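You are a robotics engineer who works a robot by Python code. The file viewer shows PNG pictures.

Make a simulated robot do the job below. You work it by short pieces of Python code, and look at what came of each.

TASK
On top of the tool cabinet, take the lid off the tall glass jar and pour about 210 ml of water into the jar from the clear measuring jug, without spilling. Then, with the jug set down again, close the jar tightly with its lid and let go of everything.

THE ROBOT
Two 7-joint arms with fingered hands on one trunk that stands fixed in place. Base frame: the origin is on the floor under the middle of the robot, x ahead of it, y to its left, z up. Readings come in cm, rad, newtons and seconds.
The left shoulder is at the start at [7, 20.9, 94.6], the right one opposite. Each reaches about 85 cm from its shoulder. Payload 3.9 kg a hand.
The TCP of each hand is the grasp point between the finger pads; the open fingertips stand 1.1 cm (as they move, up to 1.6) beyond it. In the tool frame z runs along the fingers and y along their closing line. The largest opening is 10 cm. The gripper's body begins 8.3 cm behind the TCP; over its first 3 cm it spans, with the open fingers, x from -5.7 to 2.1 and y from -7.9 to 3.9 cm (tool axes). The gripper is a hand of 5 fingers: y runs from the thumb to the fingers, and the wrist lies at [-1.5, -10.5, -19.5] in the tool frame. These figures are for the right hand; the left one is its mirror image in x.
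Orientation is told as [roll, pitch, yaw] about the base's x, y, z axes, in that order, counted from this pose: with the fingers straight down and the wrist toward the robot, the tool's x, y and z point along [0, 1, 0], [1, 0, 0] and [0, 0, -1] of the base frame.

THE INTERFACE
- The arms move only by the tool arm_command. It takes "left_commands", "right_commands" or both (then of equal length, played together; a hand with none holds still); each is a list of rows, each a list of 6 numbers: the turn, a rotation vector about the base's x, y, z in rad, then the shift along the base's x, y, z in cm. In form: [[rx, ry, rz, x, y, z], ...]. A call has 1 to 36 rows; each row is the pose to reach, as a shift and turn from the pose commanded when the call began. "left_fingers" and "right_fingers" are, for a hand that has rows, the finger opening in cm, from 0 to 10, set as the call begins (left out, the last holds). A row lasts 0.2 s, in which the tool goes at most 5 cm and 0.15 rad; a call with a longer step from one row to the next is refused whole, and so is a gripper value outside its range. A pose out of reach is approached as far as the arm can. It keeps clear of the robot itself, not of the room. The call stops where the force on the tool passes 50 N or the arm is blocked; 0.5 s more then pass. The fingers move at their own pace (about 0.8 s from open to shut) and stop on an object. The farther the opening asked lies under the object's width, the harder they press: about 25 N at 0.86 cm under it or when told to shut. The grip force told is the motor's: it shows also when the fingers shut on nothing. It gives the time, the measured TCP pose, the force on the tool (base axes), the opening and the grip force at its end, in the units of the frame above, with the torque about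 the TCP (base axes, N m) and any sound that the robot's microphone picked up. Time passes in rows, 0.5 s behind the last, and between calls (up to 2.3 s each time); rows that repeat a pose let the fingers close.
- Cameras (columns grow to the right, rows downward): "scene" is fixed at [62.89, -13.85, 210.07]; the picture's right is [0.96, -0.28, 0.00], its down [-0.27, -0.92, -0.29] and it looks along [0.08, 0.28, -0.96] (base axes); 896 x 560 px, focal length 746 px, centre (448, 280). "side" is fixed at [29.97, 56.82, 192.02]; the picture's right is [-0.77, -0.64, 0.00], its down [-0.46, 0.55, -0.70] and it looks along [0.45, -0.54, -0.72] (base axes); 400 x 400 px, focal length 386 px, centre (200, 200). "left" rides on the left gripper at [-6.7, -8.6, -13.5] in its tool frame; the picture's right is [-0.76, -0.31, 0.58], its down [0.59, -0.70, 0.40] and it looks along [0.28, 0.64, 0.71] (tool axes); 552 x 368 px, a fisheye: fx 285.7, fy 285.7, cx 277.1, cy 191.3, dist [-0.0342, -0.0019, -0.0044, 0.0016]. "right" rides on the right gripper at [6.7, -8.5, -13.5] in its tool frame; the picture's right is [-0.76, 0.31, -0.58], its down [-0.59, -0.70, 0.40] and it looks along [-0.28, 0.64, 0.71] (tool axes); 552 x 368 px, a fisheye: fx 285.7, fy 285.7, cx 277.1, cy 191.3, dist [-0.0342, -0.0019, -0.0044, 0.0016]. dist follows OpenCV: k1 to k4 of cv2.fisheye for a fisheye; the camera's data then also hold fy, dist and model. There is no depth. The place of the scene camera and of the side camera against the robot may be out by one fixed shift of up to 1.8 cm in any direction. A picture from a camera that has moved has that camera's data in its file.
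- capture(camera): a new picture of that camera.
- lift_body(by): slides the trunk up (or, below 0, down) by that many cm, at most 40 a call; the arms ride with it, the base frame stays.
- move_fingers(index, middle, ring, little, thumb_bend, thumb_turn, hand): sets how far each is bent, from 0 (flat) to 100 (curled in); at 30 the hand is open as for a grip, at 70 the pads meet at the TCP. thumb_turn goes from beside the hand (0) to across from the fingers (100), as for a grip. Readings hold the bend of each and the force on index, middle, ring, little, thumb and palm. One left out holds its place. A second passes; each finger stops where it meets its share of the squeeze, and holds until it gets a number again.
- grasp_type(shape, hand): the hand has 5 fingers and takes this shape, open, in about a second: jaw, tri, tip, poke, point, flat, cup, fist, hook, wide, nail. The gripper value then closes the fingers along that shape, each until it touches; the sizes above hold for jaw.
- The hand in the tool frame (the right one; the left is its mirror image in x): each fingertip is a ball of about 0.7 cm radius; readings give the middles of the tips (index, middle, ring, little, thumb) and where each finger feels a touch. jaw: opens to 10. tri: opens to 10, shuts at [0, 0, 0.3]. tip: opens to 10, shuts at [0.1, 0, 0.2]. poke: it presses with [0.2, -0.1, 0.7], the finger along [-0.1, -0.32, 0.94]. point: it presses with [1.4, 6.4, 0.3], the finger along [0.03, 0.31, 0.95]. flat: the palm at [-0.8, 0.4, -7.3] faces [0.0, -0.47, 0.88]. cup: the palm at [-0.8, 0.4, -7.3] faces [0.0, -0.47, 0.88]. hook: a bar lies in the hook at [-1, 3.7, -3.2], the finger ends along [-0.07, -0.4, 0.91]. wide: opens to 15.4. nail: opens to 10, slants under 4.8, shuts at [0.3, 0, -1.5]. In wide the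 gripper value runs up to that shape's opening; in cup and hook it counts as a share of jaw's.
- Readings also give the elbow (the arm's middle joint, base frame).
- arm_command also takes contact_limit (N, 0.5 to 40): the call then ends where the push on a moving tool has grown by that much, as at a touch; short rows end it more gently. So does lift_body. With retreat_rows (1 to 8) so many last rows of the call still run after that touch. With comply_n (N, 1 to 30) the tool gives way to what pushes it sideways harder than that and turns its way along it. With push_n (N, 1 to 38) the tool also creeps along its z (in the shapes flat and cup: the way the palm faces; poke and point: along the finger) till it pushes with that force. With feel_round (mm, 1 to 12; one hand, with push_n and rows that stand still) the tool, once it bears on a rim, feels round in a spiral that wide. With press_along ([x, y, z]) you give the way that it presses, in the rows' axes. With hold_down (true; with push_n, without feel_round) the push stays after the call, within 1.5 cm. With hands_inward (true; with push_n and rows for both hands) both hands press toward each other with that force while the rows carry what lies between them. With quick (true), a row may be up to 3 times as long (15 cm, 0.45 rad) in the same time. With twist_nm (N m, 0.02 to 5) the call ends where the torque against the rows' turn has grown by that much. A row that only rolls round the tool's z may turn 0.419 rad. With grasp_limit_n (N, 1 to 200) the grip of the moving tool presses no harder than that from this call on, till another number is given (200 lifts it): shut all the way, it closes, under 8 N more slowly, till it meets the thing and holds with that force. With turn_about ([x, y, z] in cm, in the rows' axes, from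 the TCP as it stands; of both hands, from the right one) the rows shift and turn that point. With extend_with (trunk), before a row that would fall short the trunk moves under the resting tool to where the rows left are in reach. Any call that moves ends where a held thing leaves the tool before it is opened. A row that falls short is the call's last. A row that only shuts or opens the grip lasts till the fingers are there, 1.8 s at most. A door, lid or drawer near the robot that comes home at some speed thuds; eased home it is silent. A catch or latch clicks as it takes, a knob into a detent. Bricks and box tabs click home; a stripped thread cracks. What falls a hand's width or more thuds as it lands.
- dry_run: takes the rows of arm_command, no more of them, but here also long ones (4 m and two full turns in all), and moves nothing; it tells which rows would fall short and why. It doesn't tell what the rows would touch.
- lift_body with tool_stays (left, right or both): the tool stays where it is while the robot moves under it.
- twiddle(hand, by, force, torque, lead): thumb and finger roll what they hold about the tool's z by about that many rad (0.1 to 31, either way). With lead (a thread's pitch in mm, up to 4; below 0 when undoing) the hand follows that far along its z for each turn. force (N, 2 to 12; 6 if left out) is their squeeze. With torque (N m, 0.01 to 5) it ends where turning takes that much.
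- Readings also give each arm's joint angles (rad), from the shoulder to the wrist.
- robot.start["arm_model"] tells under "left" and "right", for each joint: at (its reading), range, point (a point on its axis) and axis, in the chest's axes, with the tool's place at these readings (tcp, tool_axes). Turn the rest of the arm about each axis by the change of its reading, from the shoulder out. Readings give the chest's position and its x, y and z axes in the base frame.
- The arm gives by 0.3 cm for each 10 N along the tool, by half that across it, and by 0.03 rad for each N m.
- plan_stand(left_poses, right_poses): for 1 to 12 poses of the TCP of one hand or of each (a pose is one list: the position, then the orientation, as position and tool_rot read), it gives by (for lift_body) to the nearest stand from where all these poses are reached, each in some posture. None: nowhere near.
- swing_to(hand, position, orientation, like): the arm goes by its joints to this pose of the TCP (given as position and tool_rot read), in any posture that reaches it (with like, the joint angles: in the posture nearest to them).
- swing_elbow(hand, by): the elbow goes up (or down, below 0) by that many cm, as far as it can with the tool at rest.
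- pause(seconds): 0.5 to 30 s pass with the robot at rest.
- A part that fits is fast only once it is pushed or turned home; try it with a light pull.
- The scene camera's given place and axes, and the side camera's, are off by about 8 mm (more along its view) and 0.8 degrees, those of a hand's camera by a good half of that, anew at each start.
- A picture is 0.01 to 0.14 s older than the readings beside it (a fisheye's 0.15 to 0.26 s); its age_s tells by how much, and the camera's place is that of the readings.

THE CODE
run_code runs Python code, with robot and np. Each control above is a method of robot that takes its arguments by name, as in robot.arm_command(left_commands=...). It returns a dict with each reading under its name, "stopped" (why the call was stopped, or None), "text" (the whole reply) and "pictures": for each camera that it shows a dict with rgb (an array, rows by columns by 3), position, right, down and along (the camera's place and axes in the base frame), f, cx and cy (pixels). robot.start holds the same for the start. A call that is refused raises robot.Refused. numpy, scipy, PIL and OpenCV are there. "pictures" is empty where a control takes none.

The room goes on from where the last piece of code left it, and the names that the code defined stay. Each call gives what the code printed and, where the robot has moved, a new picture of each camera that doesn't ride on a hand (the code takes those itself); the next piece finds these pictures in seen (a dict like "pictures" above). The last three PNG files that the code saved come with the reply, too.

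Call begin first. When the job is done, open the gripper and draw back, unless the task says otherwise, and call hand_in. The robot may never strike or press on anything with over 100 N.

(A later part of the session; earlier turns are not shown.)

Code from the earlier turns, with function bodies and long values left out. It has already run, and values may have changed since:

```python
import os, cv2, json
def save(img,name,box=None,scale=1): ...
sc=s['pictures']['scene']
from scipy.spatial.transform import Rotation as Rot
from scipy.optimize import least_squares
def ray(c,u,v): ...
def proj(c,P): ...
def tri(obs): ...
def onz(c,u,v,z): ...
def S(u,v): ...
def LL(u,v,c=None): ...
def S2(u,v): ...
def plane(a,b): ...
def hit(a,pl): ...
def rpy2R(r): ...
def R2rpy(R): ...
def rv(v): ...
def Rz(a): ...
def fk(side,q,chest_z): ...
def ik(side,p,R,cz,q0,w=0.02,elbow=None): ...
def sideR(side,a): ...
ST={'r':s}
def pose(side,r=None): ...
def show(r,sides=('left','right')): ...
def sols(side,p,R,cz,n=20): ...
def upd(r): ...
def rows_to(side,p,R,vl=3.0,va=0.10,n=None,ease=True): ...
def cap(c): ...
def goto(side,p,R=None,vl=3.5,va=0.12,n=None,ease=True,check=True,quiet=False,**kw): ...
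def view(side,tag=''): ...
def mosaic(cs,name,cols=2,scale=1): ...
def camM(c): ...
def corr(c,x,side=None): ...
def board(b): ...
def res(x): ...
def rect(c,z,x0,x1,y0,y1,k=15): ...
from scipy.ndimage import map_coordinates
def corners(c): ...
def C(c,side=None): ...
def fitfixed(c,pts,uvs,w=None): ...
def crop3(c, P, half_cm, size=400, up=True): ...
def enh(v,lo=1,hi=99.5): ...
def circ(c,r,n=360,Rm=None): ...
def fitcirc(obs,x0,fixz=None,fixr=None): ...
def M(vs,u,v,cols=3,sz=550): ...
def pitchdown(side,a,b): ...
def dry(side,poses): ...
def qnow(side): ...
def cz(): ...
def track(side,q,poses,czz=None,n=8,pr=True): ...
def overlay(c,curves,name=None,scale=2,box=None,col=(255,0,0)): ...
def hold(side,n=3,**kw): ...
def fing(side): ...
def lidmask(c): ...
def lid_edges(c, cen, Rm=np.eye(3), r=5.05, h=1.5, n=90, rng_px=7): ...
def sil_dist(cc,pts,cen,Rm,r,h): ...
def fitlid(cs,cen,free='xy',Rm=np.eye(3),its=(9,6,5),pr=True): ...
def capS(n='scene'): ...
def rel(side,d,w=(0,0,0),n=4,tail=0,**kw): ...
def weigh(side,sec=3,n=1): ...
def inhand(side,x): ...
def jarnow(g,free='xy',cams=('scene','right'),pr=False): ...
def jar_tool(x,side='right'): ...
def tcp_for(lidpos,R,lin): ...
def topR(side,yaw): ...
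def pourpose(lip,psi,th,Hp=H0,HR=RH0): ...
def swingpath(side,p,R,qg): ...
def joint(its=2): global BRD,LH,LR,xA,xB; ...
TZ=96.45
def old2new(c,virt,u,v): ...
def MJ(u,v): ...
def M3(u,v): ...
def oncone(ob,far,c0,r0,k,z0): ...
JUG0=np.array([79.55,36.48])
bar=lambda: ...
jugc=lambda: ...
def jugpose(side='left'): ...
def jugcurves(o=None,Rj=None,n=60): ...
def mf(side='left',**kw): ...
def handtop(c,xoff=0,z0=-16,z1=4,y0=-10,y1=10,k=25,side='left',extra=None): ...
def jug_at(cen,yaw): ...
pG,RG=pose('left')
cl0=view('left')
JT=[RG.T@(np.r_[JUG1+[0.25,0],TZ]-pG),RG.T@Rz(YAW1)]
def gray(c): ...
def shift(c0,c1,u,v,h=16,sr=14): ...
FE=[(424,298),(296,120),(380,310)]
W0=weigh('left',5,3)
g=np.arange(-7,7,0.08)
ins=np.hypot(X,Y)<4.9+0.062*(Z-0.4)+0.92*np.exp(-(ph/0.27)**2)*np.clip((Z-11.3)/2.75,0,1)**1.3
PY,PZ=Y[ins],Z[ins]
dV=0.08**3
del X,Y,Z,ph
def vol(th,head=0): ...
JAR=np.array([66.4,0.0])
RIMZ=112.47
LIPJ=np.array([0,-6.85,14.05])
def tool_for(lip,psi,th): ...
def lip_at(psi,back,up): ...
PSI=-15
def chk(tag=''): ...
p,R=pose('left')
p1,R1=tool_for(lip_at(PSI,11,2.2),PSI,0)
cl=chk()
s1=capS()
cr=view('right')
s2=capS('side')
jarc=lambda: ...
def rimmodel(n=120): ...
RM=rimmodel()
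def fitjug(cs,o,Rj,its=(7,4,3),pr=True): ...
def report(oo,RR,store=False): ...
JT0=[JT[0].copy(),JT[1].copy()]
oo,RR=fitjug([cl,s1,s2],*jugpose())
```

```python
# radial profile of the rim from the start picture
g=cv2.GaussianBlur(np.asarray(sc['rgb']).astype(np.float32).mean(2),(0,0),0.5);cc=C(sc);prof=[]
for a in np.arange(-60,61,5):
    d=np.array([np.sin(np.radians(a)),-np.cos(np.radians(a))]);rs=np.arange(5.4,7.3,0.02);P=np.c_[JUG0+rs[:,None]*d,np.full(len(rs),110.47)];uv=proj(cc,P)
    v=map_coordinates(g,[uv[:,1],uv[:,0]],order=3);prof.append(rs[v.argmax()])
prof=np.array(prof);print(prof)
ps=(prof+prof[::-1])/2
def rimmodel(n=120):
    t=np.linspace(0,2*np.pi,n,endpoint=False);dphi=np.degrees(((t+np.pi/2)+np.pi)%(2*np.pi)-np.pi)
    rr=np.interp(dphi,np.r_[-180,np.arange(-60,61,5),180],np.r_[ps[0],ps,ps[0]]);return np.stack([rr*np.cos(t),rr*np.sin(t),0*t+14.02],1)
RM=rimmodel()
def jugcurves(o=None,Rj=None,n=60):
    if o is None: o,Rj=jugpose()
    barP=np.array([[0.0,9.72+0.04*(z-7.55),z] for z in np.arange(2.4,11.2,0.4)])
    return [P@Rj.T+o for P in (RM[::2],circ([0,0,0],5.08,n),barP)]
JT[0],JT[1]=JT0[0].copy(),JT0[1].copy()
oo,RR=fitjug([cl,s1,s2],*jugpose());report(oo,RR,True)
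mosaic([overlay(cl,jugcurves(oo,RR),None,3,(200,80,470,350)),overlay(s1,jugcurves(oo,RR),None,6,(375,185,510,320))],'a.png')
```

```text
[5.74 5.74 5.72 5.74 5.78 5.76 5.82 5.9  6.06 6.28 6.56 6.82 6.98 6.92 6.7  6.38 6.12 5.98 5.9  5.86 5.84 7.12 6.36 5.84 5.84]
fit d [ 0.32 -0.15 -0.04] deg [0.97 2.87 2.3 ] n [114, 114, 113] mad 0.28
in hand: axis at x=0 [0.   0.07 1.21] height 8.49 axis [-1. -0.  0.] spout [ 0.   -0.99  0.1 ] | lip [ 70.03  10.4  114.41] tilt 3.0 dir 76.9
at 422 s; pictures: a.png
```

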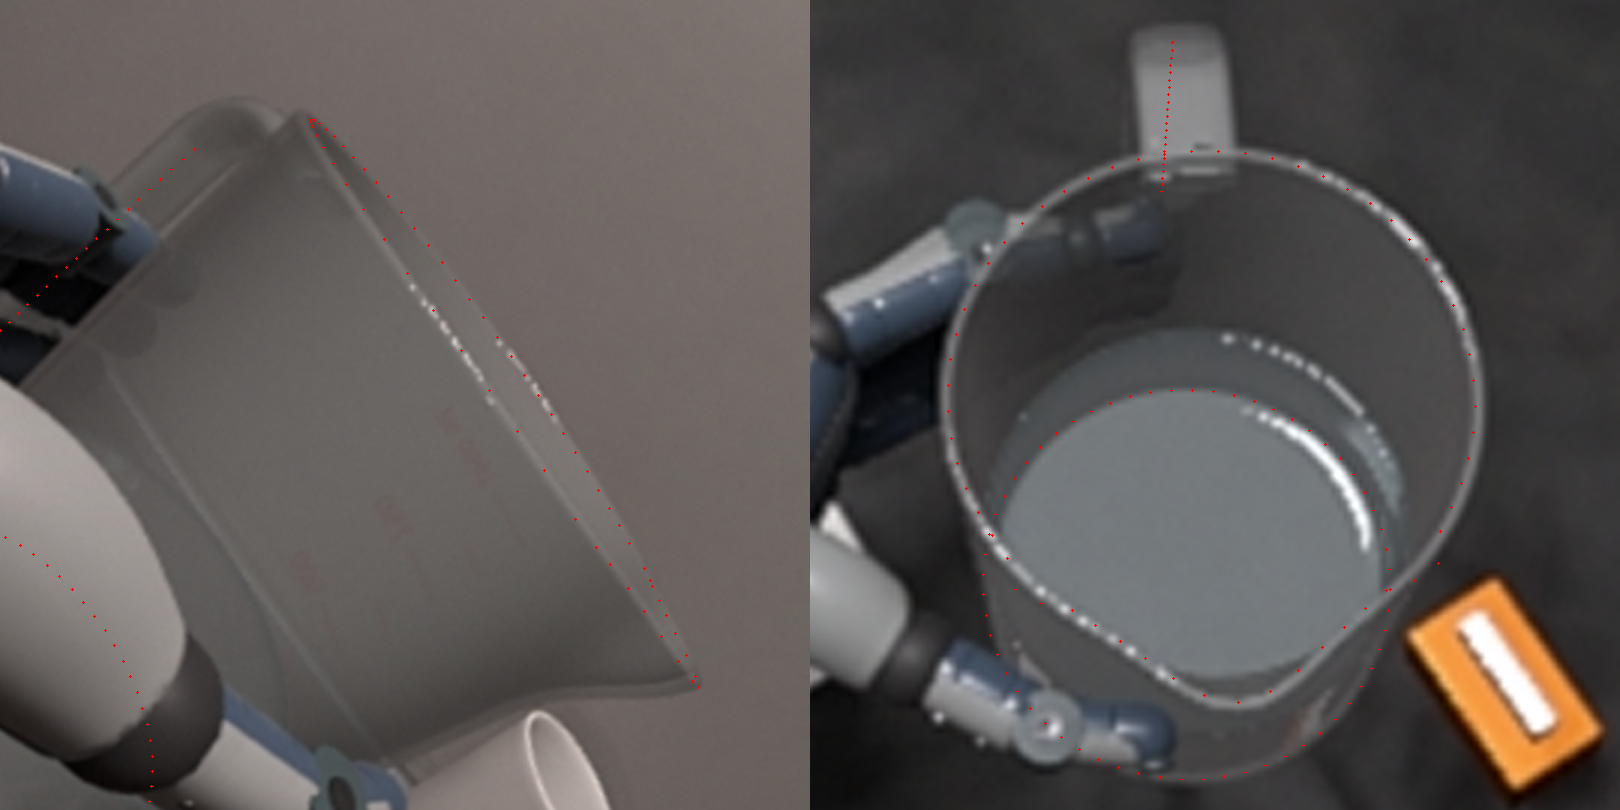

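```python
ps=np.where(np.abs(np.arange(-60,61,5))>=35,5.84,ps);RM=rimmodel();LIPJ=np.array([0,-6.9,14.02])
CUR={}
def lipmove(back,up,th,n,tail=0,ease=True,**kw):
    b0,u0,t0=CUR['s'];pa,Ra=tool_for(lip_at(PSI,b0,u0),PSI,t0);rows=[]
    ts=np.arange(1,n+1)/n
    if ease: ts=ts*ts*(3-2*ts)
    for t in np.r_[ts,np.ones(tail)]:
        p,R=tool_for(lip_at(PSI,b0+(back-b0)*t,u0+(up-u0)*t),PSI,t0+(th-t0)*t)
        rows.append(list(map(float,np.r_[Rot.from_matrix(R@Ra.T).as_rotvec(),p-pa])))
    d=robot.dry_run(left_commands=rows);assert 'every row is in reach' in d['text'],d['text']
    r=upd(robot.arm_command(left_commands=rows,**kw));CUR['s']=(back,up,th)
    if r['stopped']: print('STOPPED',r['stopped'])
    if 'heard' in r: print('heard',r['heard'])
    return r
def look(store=False,pics=True):
    cl=chk();s1=capS();s2=capS('side');cr=dict(cap('right'));cr['side']='right'
    oo,RR=fitjug([cl,s1,s2],*jugpose());report(oo,RR,store)
    lip=oo+RR@LIPJ;d=Rz(-PSI)@(lip-np.r_[JAR,RIMZ]);print('lip rel jar: side %.2f back %.2f up %.2f'%tuple(d))
    if pics:
        cur=jugcurves(oo,RR)+jarc()
        mosaic([overlay(cl,cur,None,1.5),overlay(cr,cur,None,1.5)],'a.png')
        overlay(s1,cur[:1]+cur[3:4],'b.png',4,(320,210,560,450))
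    return oo,RR,cl,cr,s1,s2
CUR['s']=(11,2.2,0);goto('left',*tool_for(lip_at(PSI,11,2.2),PSI,0),vl=0.5,va=0.02,quiet=True)
r=lipmove(6,3.8,30,18,tail=4);o=look(pics=False)
if abs((pose('left')[1].T@(o[0]-pose('left')[0])-JT[0])).max()<0.8:
    r=lipmove(3.0,4.2,47,14,tail=5);o=look()
fing('left')
```

```text
t 427.9 F [-0.01, 0.1, -5.06] ff [8.3, 3.9, 6.1, 0.0, 19.2, 0.0] w 10.44 tipsY [5.87, 5.87, 5.74, 5.27, -6.27] [array([4.56, 3.56, 0.78]), array([1.44, 5.44, 0.53])]
fit d [ 0.07 -0.05 -0.21] deg [ 0.62 -0.22  0.4 ] n [93, 117, 116] mad 0.25
in hand: axis at x=0 [ 0.   -0.03  1.31] height 8.65 axis [-1.   -0.01  0.  ] spout [ 0.01 -0.99  0.11] | lip [ 68.03   5.82 116.26] tilt 30.6 dir -14.9
lip rel jar: side 0.07 back 6.05 up 3.79
 t 431.8 F [0.12, 0.07, -5.11] ff [7.9, 4.2, 6.1, 0.1, 19.6, 0.0] w 10.43 tipsY [5.79, 5.75, 5.69, 5.27, -6.27] [array([5.56, 3.69, 0.69]), array([7.44, 7.69, 0.67])]
fit d [-0.04 -0.11 -0.04] deg [-0.06 -1.8  -0.12] n [91, 115, 106] mad 0.41
in hand: axis at x=0 [ 0.   -0.02  1.25] height 8.43 axis [-1.   -0.01 -0.02] spout [ 0.01 -0.99  0.12] | lip [ 67.4    2.88 116.76] tilt 47.4 dir -16.7
lip rel jar: side 0.22 back 3.04 up 4.29
left w 10.43 gf 18.2 bend [30.0, 29.0, 30.0, 31.0, 21.0, 98.0] ff [7.9, 4.2, 6.1, 0.1, 19.6, 0.0] tips [[-0.57, 5.79, -0.22], [1.06, 5.75, 0.33], [2.83, 5.69, 0.09], [4.38, 5.27, -2.05], [0.09, -6.27, 0.25]]
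left_touch [[-0.62, 5.29, -0.23], [1.11, 5.44, 0.35], [2.71, 4.65, -1.08], None, [0.02, -5.83, 0.49]]
at 432 s; pictures: scene, side, a.png, b.png
```

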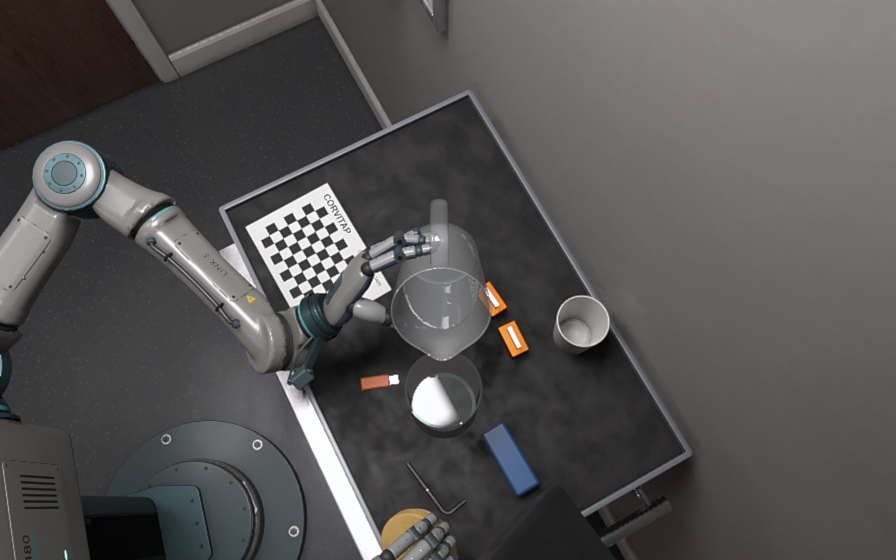

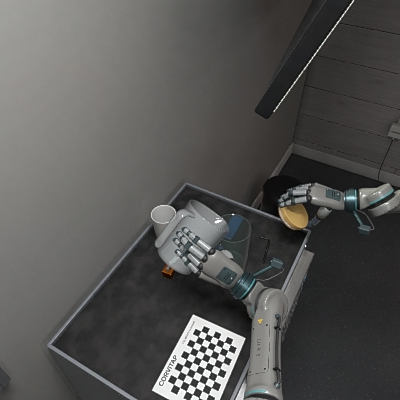

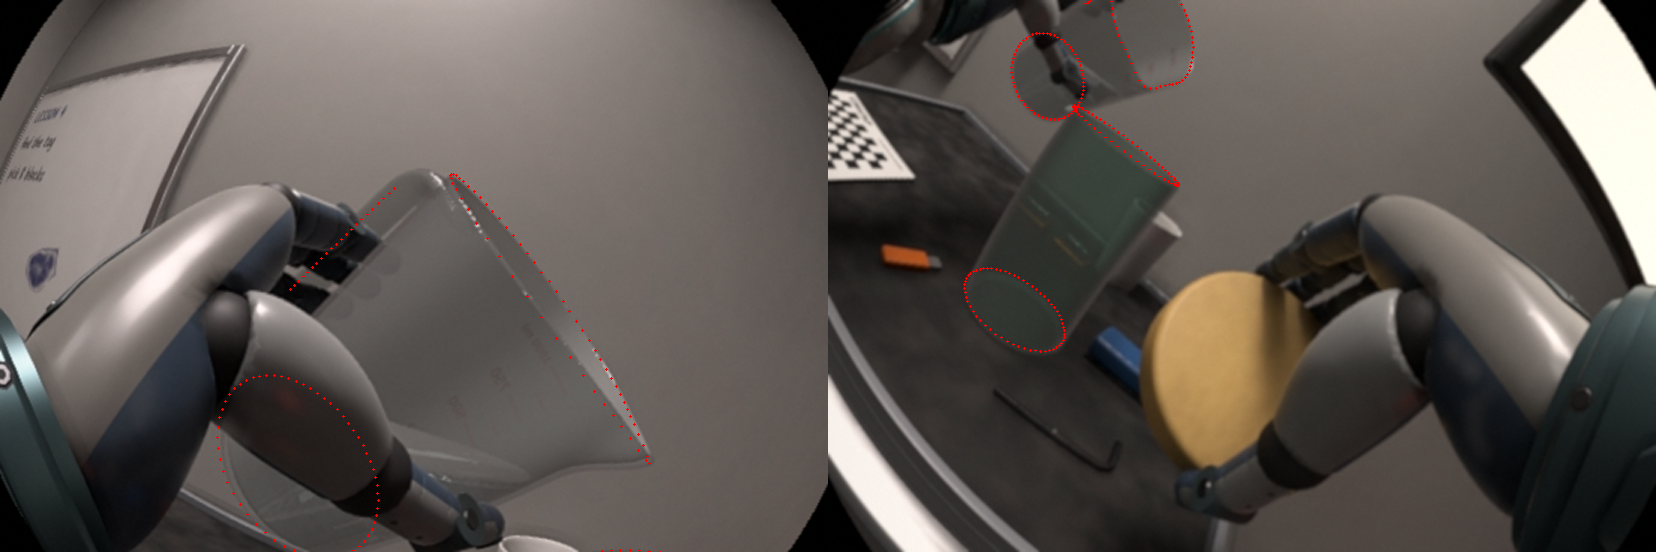

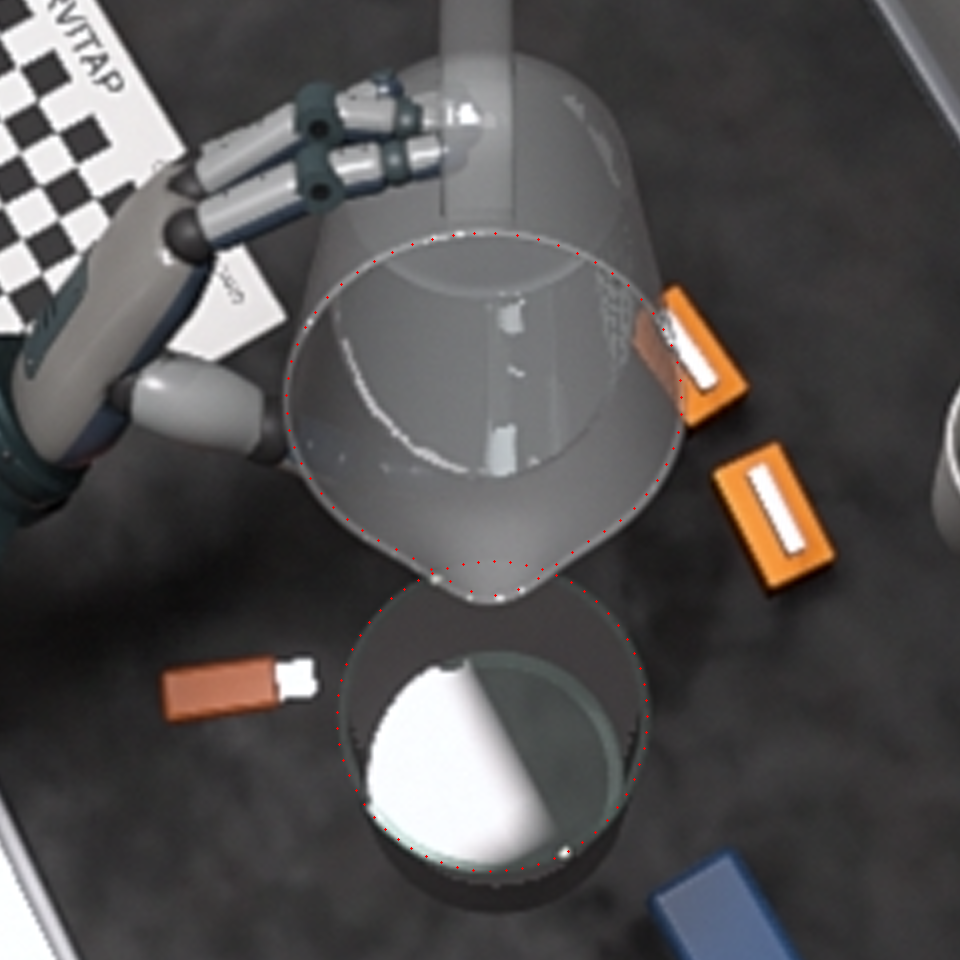

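```python
r=lipmove(1.7,3.7,52.5,10,tail=5);o=look(pics=False)
lip=o[0]+o[1]@LIPJ;d=Rz(-PSI)@(lip-np.r_[JAR,RIMZ])
p,R=pose('left');tt=p+R@np.array(ST['r']['left_fingertips'][4]);print('thumb from axis',np.hypot(*(tt[:2]-JAR)),'above rim',tt[2]-RIMZ)
if abs(d[0])<0.8 and 1.0<d[1]<2.4 and r['left_mean force'][2]<-4.7:
    r=lipmove(1.6,3.2,59,10,tail=0)
    o=look()
    print(weigh('left',1.0,1))
```

```text
t 434.9 F [0.03, 0.04, -5.08] ff [8.0, 3.7, 5.7, 0.0, 19.1, 0.0] w 10.43 tipsY [5.79, 5.86, 5.69, 5.27, -6.27] [array([5.81, 3.56, 0.66]), array([14.31, 14.31,  0.65])]
fit d [ 0.03 -0.07 -0.03] deg [ 0.02 -2.41  0.57] n [91, 116, 103] mad 0.49
in hand: axis at x=0 [0.   0.03 1.29] height 8.46 axis [-1.   -0.01 -0.01] spout [ 0.01 -0.99  0.14] | lip [ 67.17   1.65 116.26] tilt 53.2 dir -15.8
lip rel jar: side 0.32 back 1.79 up 3.79
thumb from axis 6.86932949047461 above rim 1.0506661004096998
 t 437.9 F None ff [7.8, 3.6, 5.7, 0.0, 19.1, 0.0] w 10.43 tipsY [5.79, 5.81, 5.69, 5.27, -6.23] [array([5.69, 2.56, 0.6 ]), array([8.44, 7.56, 0.62])]
fit d [-0.12 -0.05 -0.15] deg [-0.4  -0.51  0.65] n [93, 120, 120] mad 0.48
in hand: axis at x=0 [ 0.   -0.12  1.12] height 8.51 axis [-1.  0.  0.] spout [-0.   -0.99  0.12] | lip [ 66.88   1.52 115.73] tilt 58.5 dir -14.9
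lip rel jar: side 0.07 back 1.59 up 3.26
[[ 0.25 -0.17 -4.88]]
at 442 s; pictures: scene, side, a.png, b.png
```

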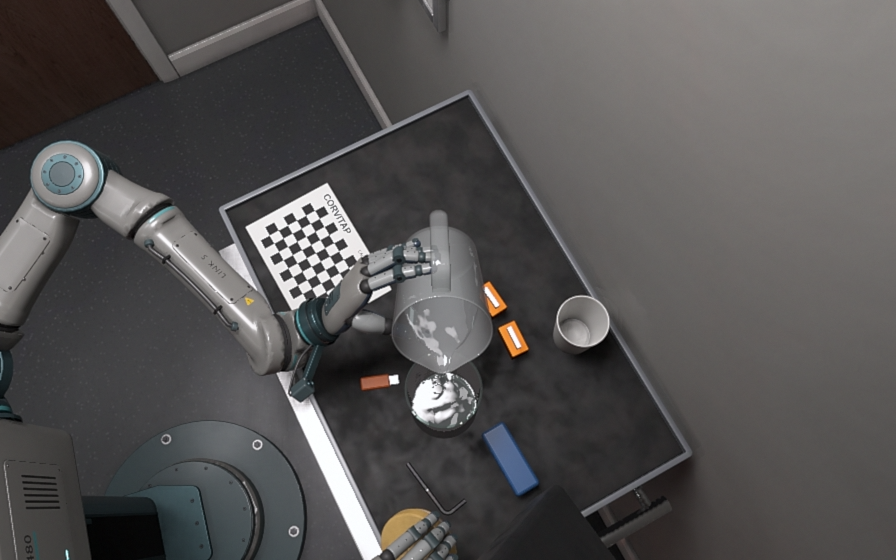

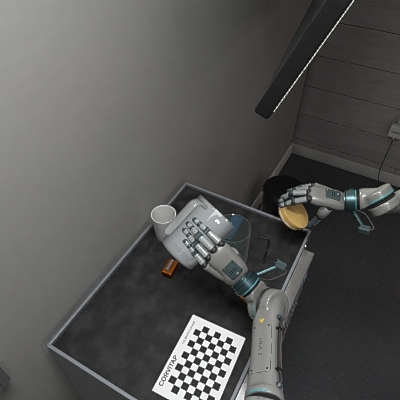

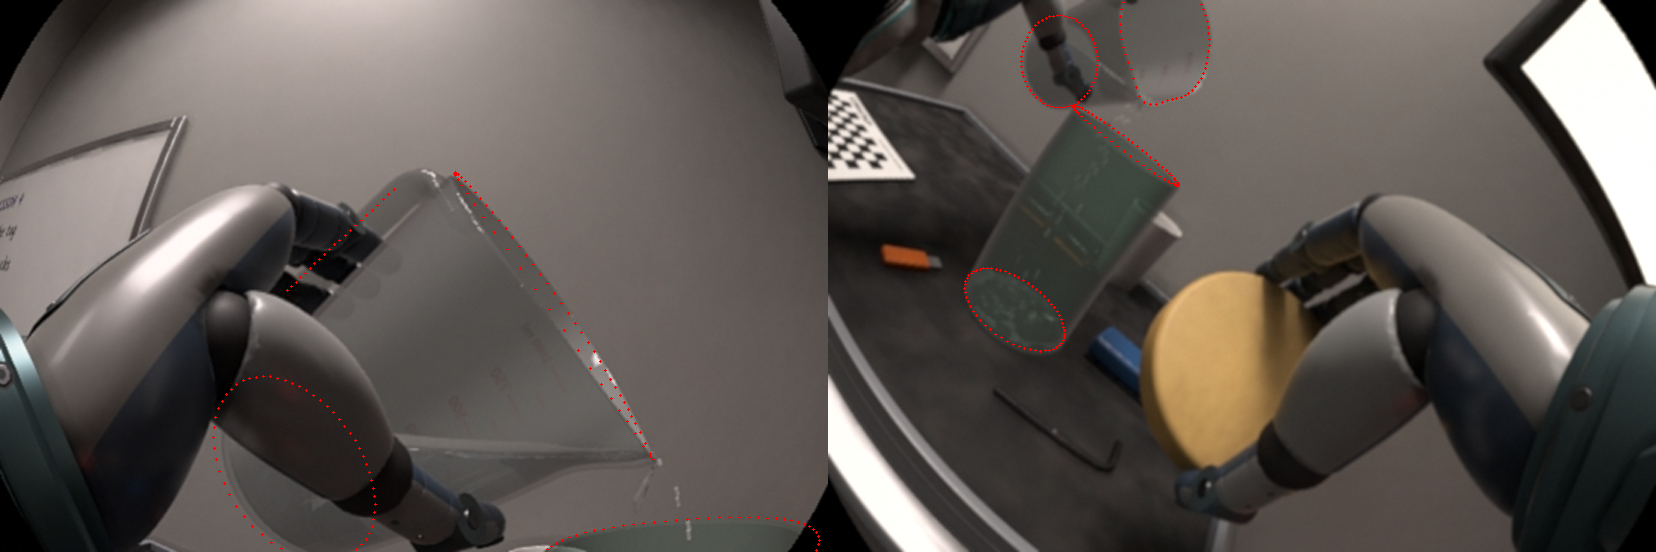

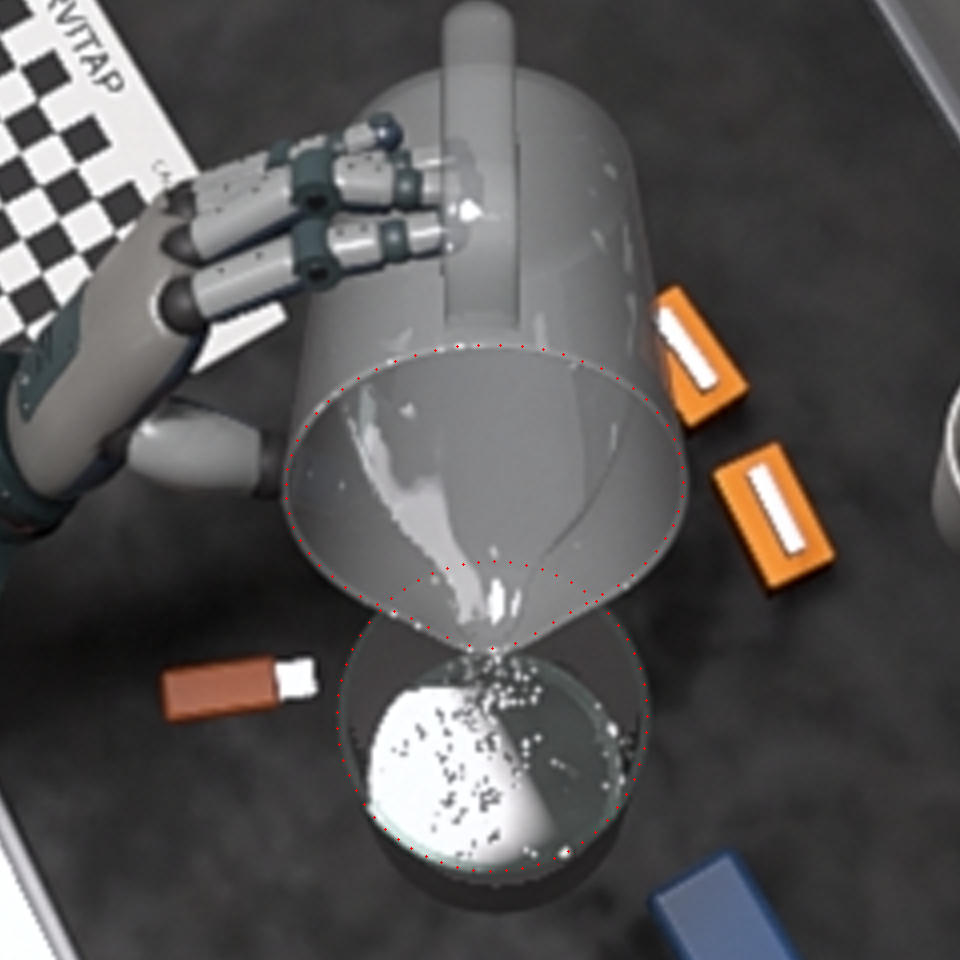

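```python
W00=5.06
r=lipmove(1.3,3.0,65,12,tail=0)
c1=dict(cap('left'));c2=dict(cap('right'));c3=capS()
for i in range(3):
    w=weigh('left',1.2,1)[0];print(ST['r']['time_s'],w,'poured %.0f'%((W00+w[2])/9.81*1000))
o=look(pics=False)
mosaic([c1,c2,o[2],o[3]],'a.png',scale=1.5)
mosaic([overlay(c3,[],None,4,(370,290,520,450)),overlay(o[4],[],None,4,(370,290,520,450))],'b.png')
```

```text
450.7 [-0.08 -0.09 -3.94] poured 114
452.1 [-0.11 -0.07 -3.76] poured 133
453.5 [ 0.02  0.1  -3.89] poured 119
 t 453.5 F [0.02, 0.1, -3.89] ff [7.5, 3.5, 5.3, 0.0, 18.2, 0.1] w 10.44 tipsY [5.79, 5.87, 5.59, 5.27, -6.24] [array([5.81, 2.56, 0.64]), array([8.56, 6.44, 0.59])]
fit d [ 0.17 -0.08  0.02] deg [-0.61 -0.18 -0.92] n [66, 117, 101] mad 0.28
in hand: axis at x=0 [0.   0.09 1.43] height 8.45 axis [-1.    0.01 -0.02] spout [-0.01 -0.99  0.1 ] | lip [ 66.82   1.19 115.68] tilt 64.6 dir -16.2
lip rel jar: side 0.10 back 1.25 up 3.21
at 455 s; pictures: scene, side, a.png, b.png
```

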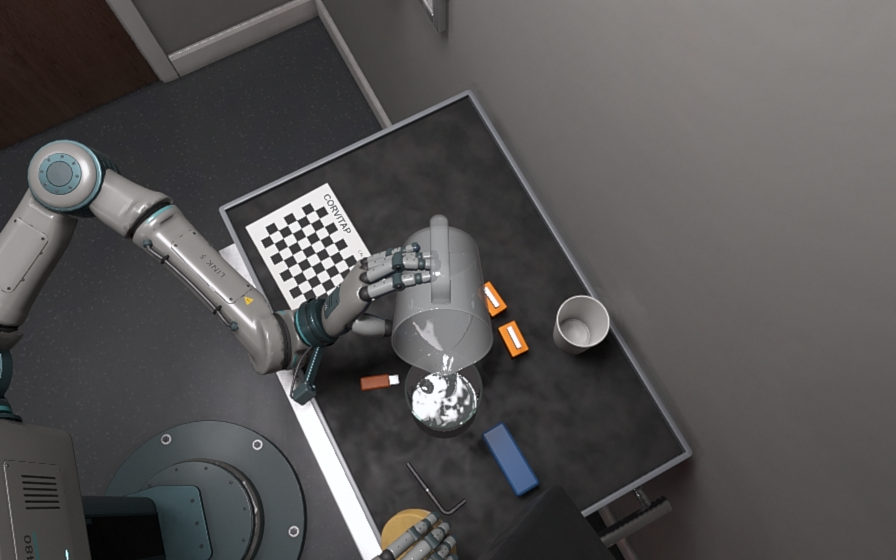

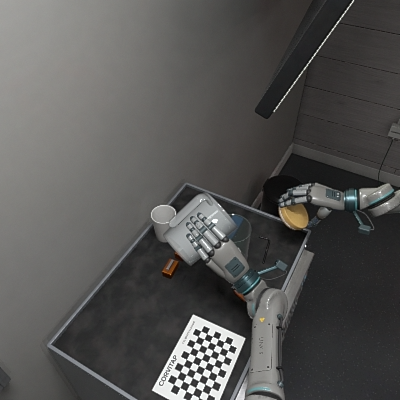

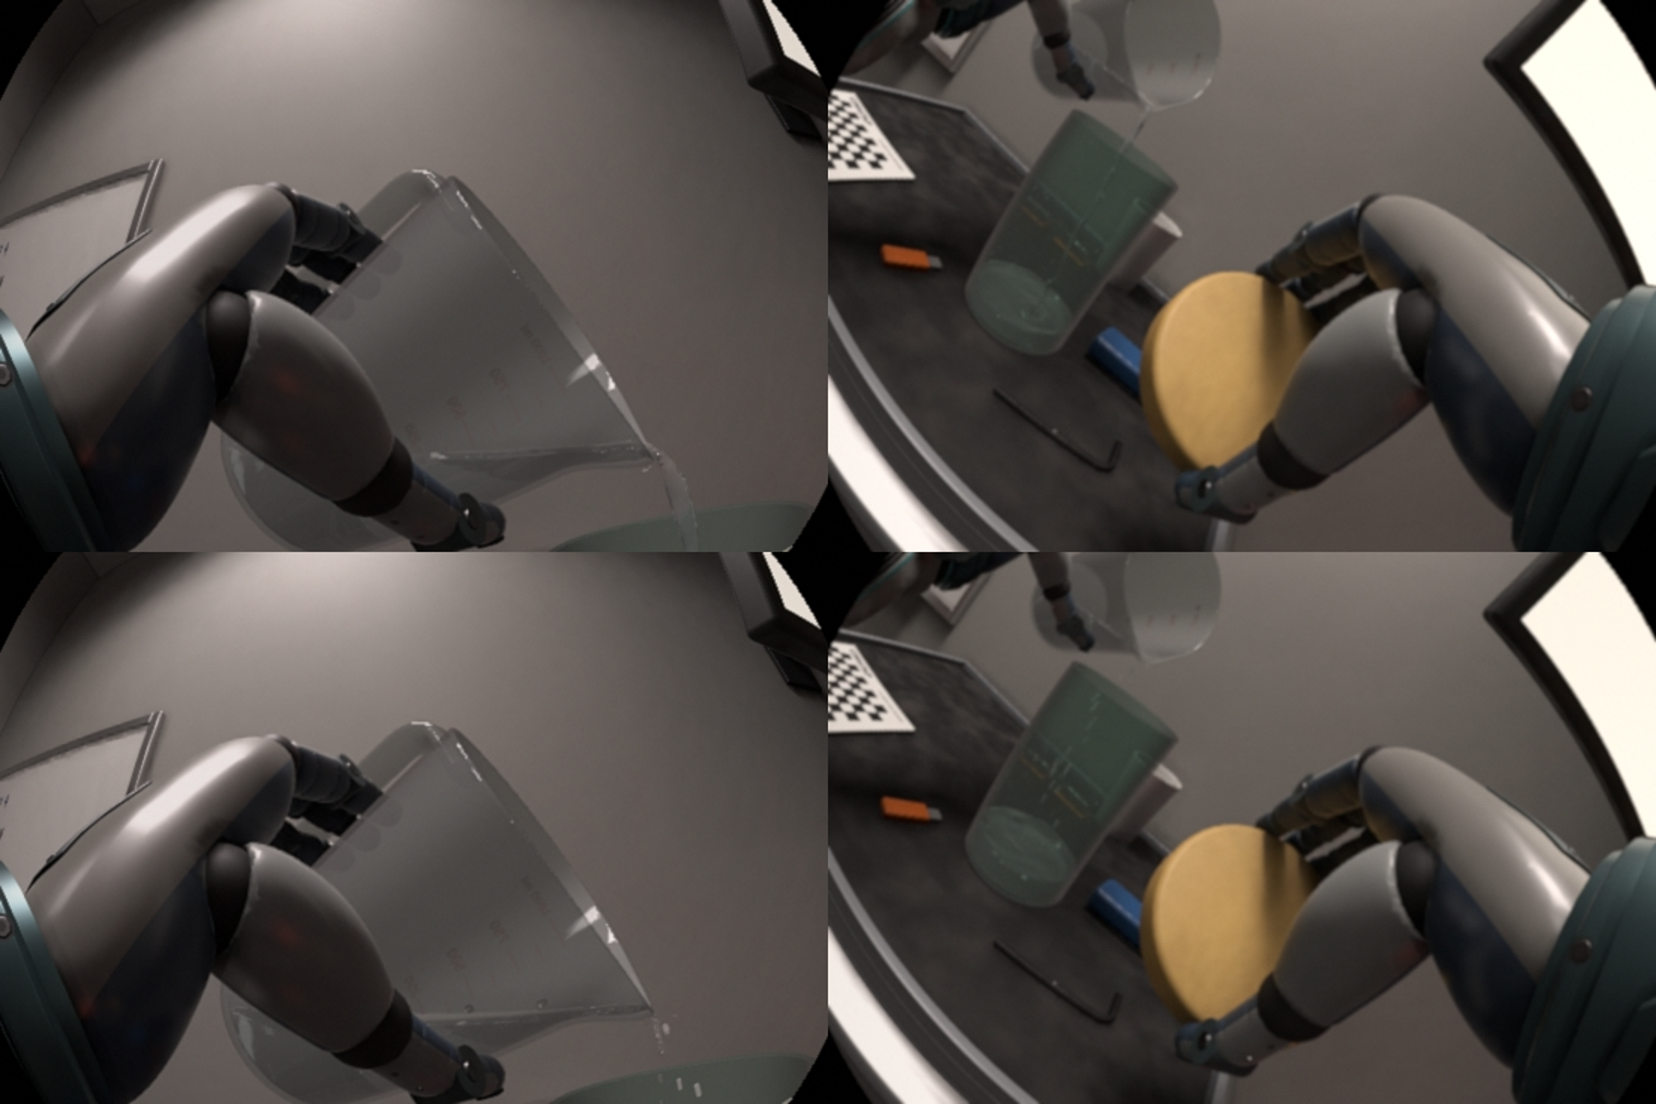

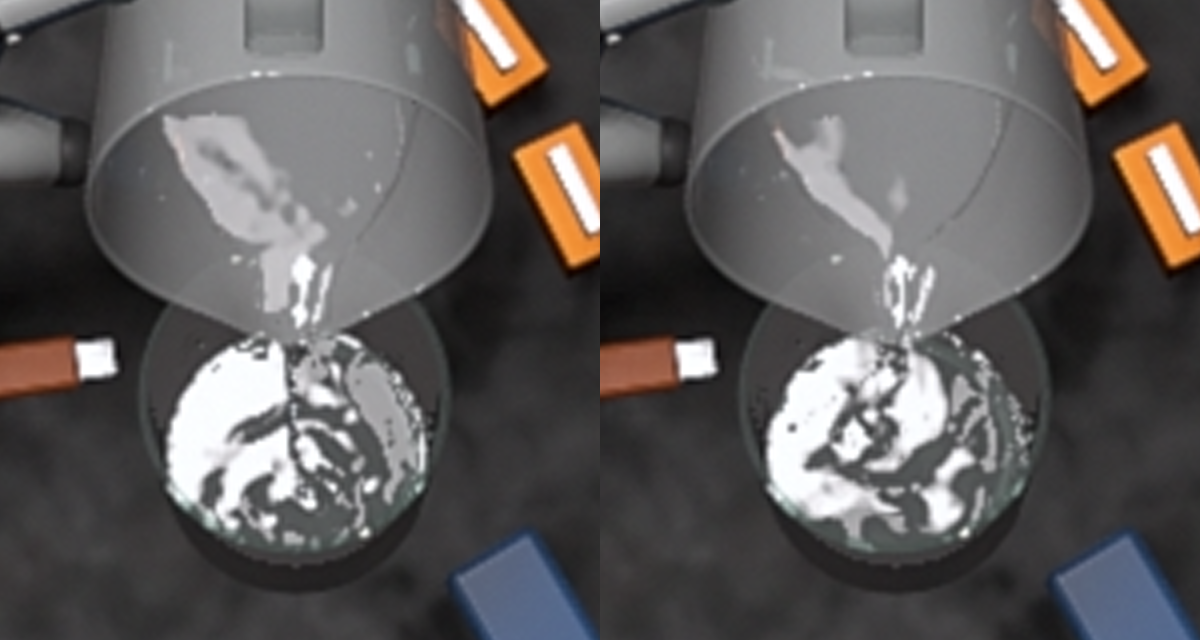

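```python
w=weigh('left',1.5,1)[0];print(ST['r']['time_s'],w,'poured %.0f'%((W00+w[2])/9.81*1000))
r=lipmove(1.2,2.8,69,9,tail=0)
for i in range(2):
    w=weigh('left',1.5,1)[0];print(ST['r']['time_s'],w,'poured %.0f'%((W00+w[2])/9.81*1000))
r=lipmove(1.3,3.2,62,7,tail=2)
w=weigh('left',4,3);print(w[:,2],'poured %.0f'%((W00+w[:,2].mean())/9.81*1000))
o=look(pics=False)
mosaic([o[2],o[3]],'a.png',scale=1.5)
vj=crop3(o[3],[*JAR,100],7,900);save(enh(vj)['rgb'],'b.png')
```

```text
459.4 [ 0.04 -0.02 -3.81] poured 127
463.9 [ 0.02 -0.29 -3.49] poured 160
465.6 [ 0.   -0.04 -3.26] poured 183
[-3.1  -3.05 -3.23] poured 197
 t 480.2 F [-0.01, -0.06, -3.23] ff [7.5, 4.0, 5.8, 0.1, 18.0, 0.0] w 10.49 tipsY [5.84, 5.93, 5.71, 5.27, -6.22] [array([6.44, 1.56, 0.64]), array([7.31, 6.44, 0.67])]
fit d [ 0.08 -0.06  0.1 ] deg [-0.24 -2.1  -1.33] n [88, 120, 114] mad 0.49
in hand: axis at x=0 [0.   0.17 1.36] height 8.42 axis [-1.   -0.01 -0.04] spout [ 0.01 -0.99  0.12] | lip [ 66.83   1.2  115.9 ] tilt 62.3 dir -17.4
lip rel jar: side 0.10 back 1.27 up 3.43
at 481 s; pictures: scene, side, a.png, b.png
```

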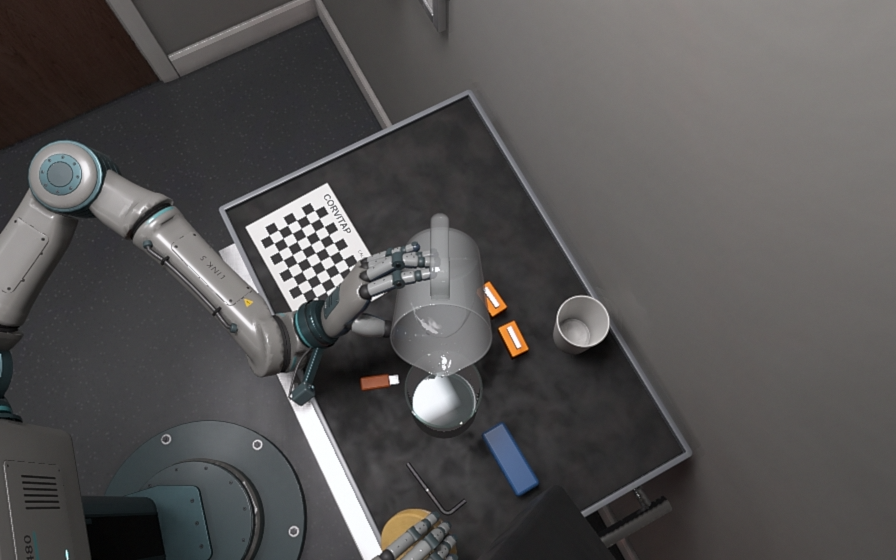

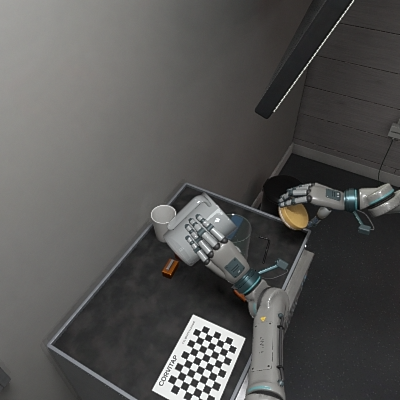

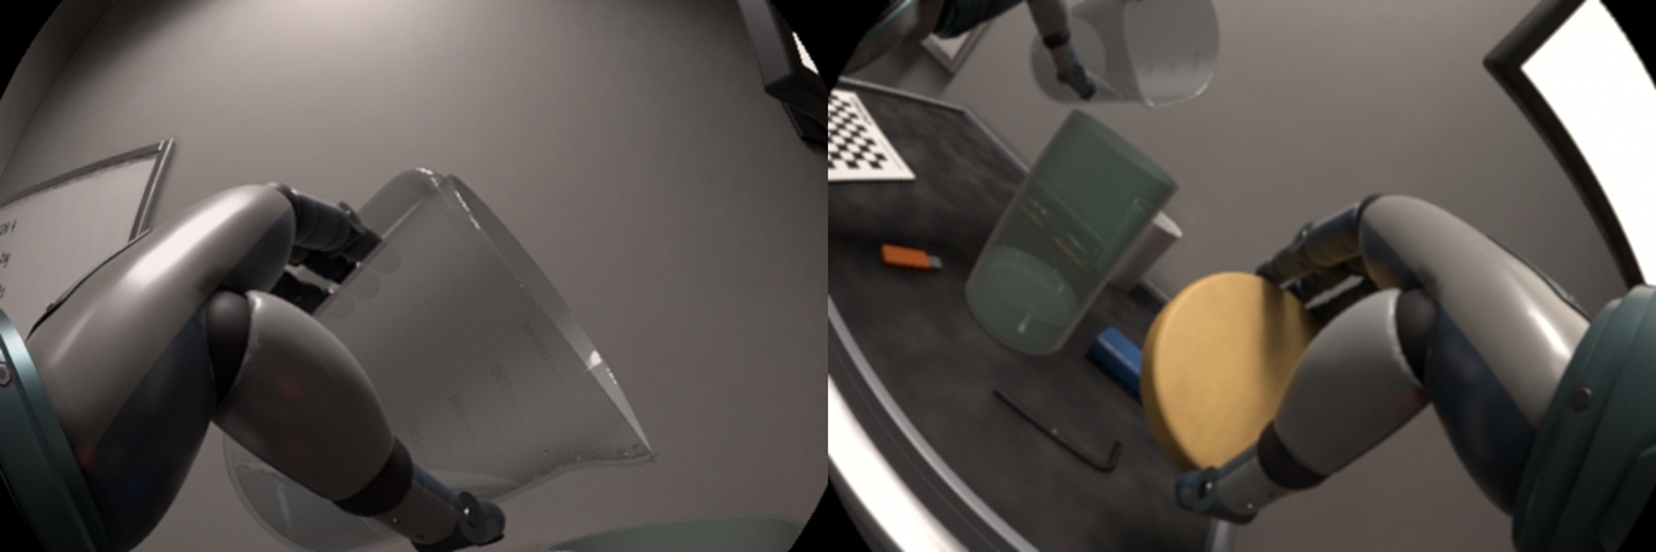

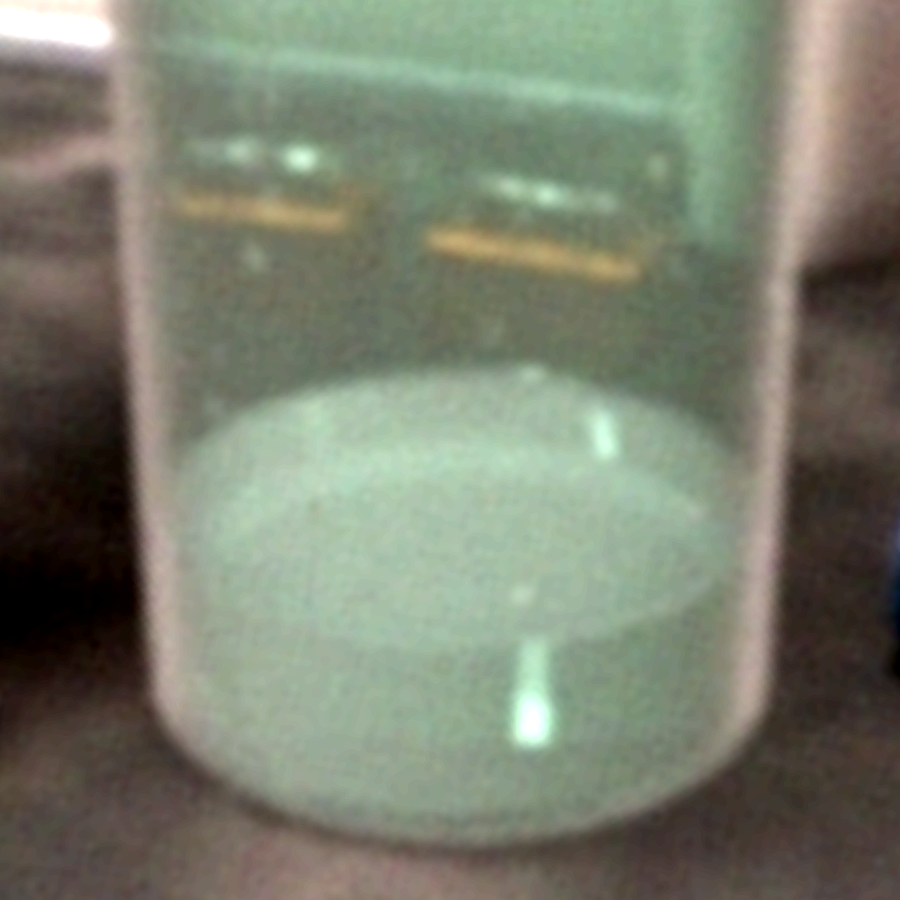

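```python
w=weigh('left',8,2);print(w[:,2],'poured %.0f'%((W00+w[:,2].mean())/9.81*1000))
def lev(v,pts):
    for (u,w_),far,rad in pts: print((u,w_),oncone((v,u,w_),far,JAR,rad,0,TZ))
lev(vj,[((460,368),1,4.65),((460,645),0,4.65),((460,843),0,4.93)])
c=chk()
```

```text
[-3.16 -3.02] poured 201
(460, 368) [70.35  2.44 99.35]
(460, 645) [62.63 -2.71 99.23]
(460, 843) [62.4  -2.87 96.11]
 t 496.8 F [0.08, 0.02, -3.02] ff [8.6, 4.4, 6.2, 0.0, 19.7, 0.1] w 10.42 tipsY [5.85, 5.91, 5.69, 5.27, -6.04] [array([6.44, 0.31, 0.63]), array([7.44, 5.56, 0.6 ])]
at 497 s; pictures: scene, side
```

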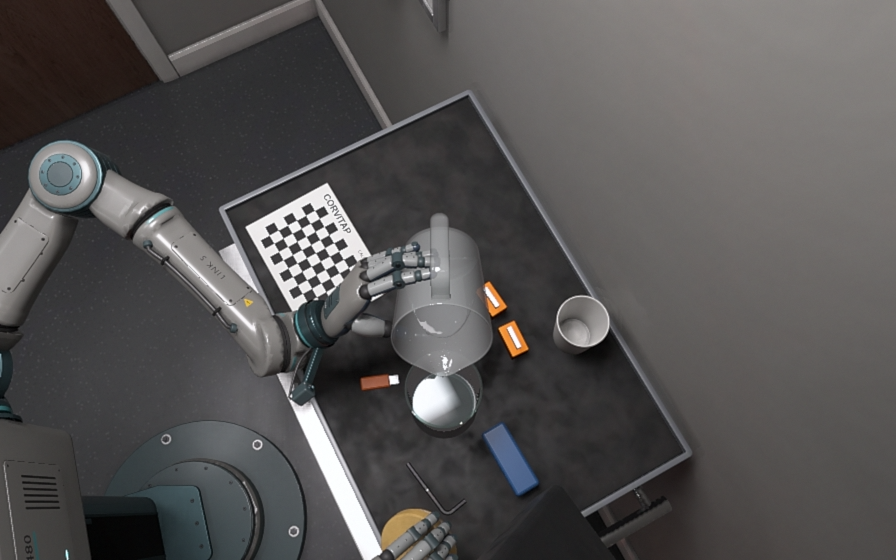

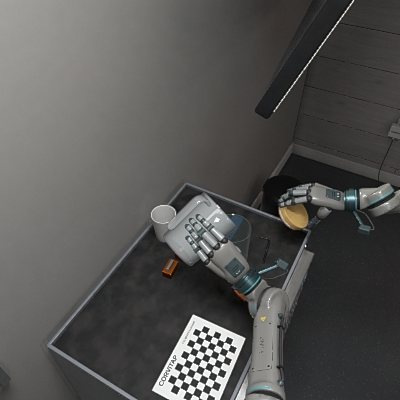

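```python
r=lipmove(1.2,2.8,69.8,12,tail=2)
o=look(pics=False)
w=weigh('left',1.5,1)[0];print(ST['r']['time_s'],w,'poured %.0f'%((W00+w[2])/9.81*1000))
r=lipmove(1.3,3.2,62,7,tail=2)
w=weigh('left',2,8);print(w[:,2],'poured %.0f'%((W00+w[:,2].mean())/9.81*1000))
o2=look(pics=False)
mosaic([o[2],o[3]],'a.png',scale=1.5)
vj=crop3(o2[3],[*JAR,100],7,900);save(enh(vj)['rgb'],'b.png')
```

```text
t 499.6 F [0.08, 0.11, -3.36] ff [8.9, 4.4, 6.0, 0.0, 20.1, 0.0] w 10.45 tipsY [5.85, 5.91, 5.7, 5.27, -6.04] [array([6.69, 0.19, 0.63]), array([6.56, 4.69, 0.61])]
fit d [ 0.14 -0.14  0.49] deg [-1.16  0.07 -2.48] n [77, 116, 61] mad 0.47
in hand: axis at x=0 [0.   0.48 1.42] height 8.22 axis [-1.    0.01 -0.04] spout [-0.02 -1.    0.09] | lip [ 66.5    0.98 116.03] tilt 68.5 dir -17.5
lip rel jar: side -0.16 back 0.97 up 3.56
503.0 [-0.01  0.02 -3.09] poured 201
[-3.01 -2.96 -3.1  -3.1  -3.03 -2.97 -3.05 -3.1 ] poured 206
 t 521.9 F [0.03, -0.01, -3.1] ff [8.1, 3.9, 4.5, 0.1, 17.6, 0.0] w 10.44 tipsY [5.79, 5.79, 5.54, 5.27, -6.25] [array([7.81, 0.69, 0.64]), array([14.31, 12.31,  0.56])]
fit d [ 0.07 -0.17 -0.11] deg [-1.27 -0.28  0.09] n [84, 117, 109] mad 0.28
in hand: axis at x=0 [ 0.   -0.11  1.35] height 8.42 axis [-1.    0.02 -0.  ] spout [-0.02 -0.99  0.11] | lip [ 66.91   1.11 115.82] tilt 61.1 dir -15.3
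lip rel jar: side 0.21 back 1.20 up 3.35
at 522 s; pictures: scene, side, a.png, b.png
```

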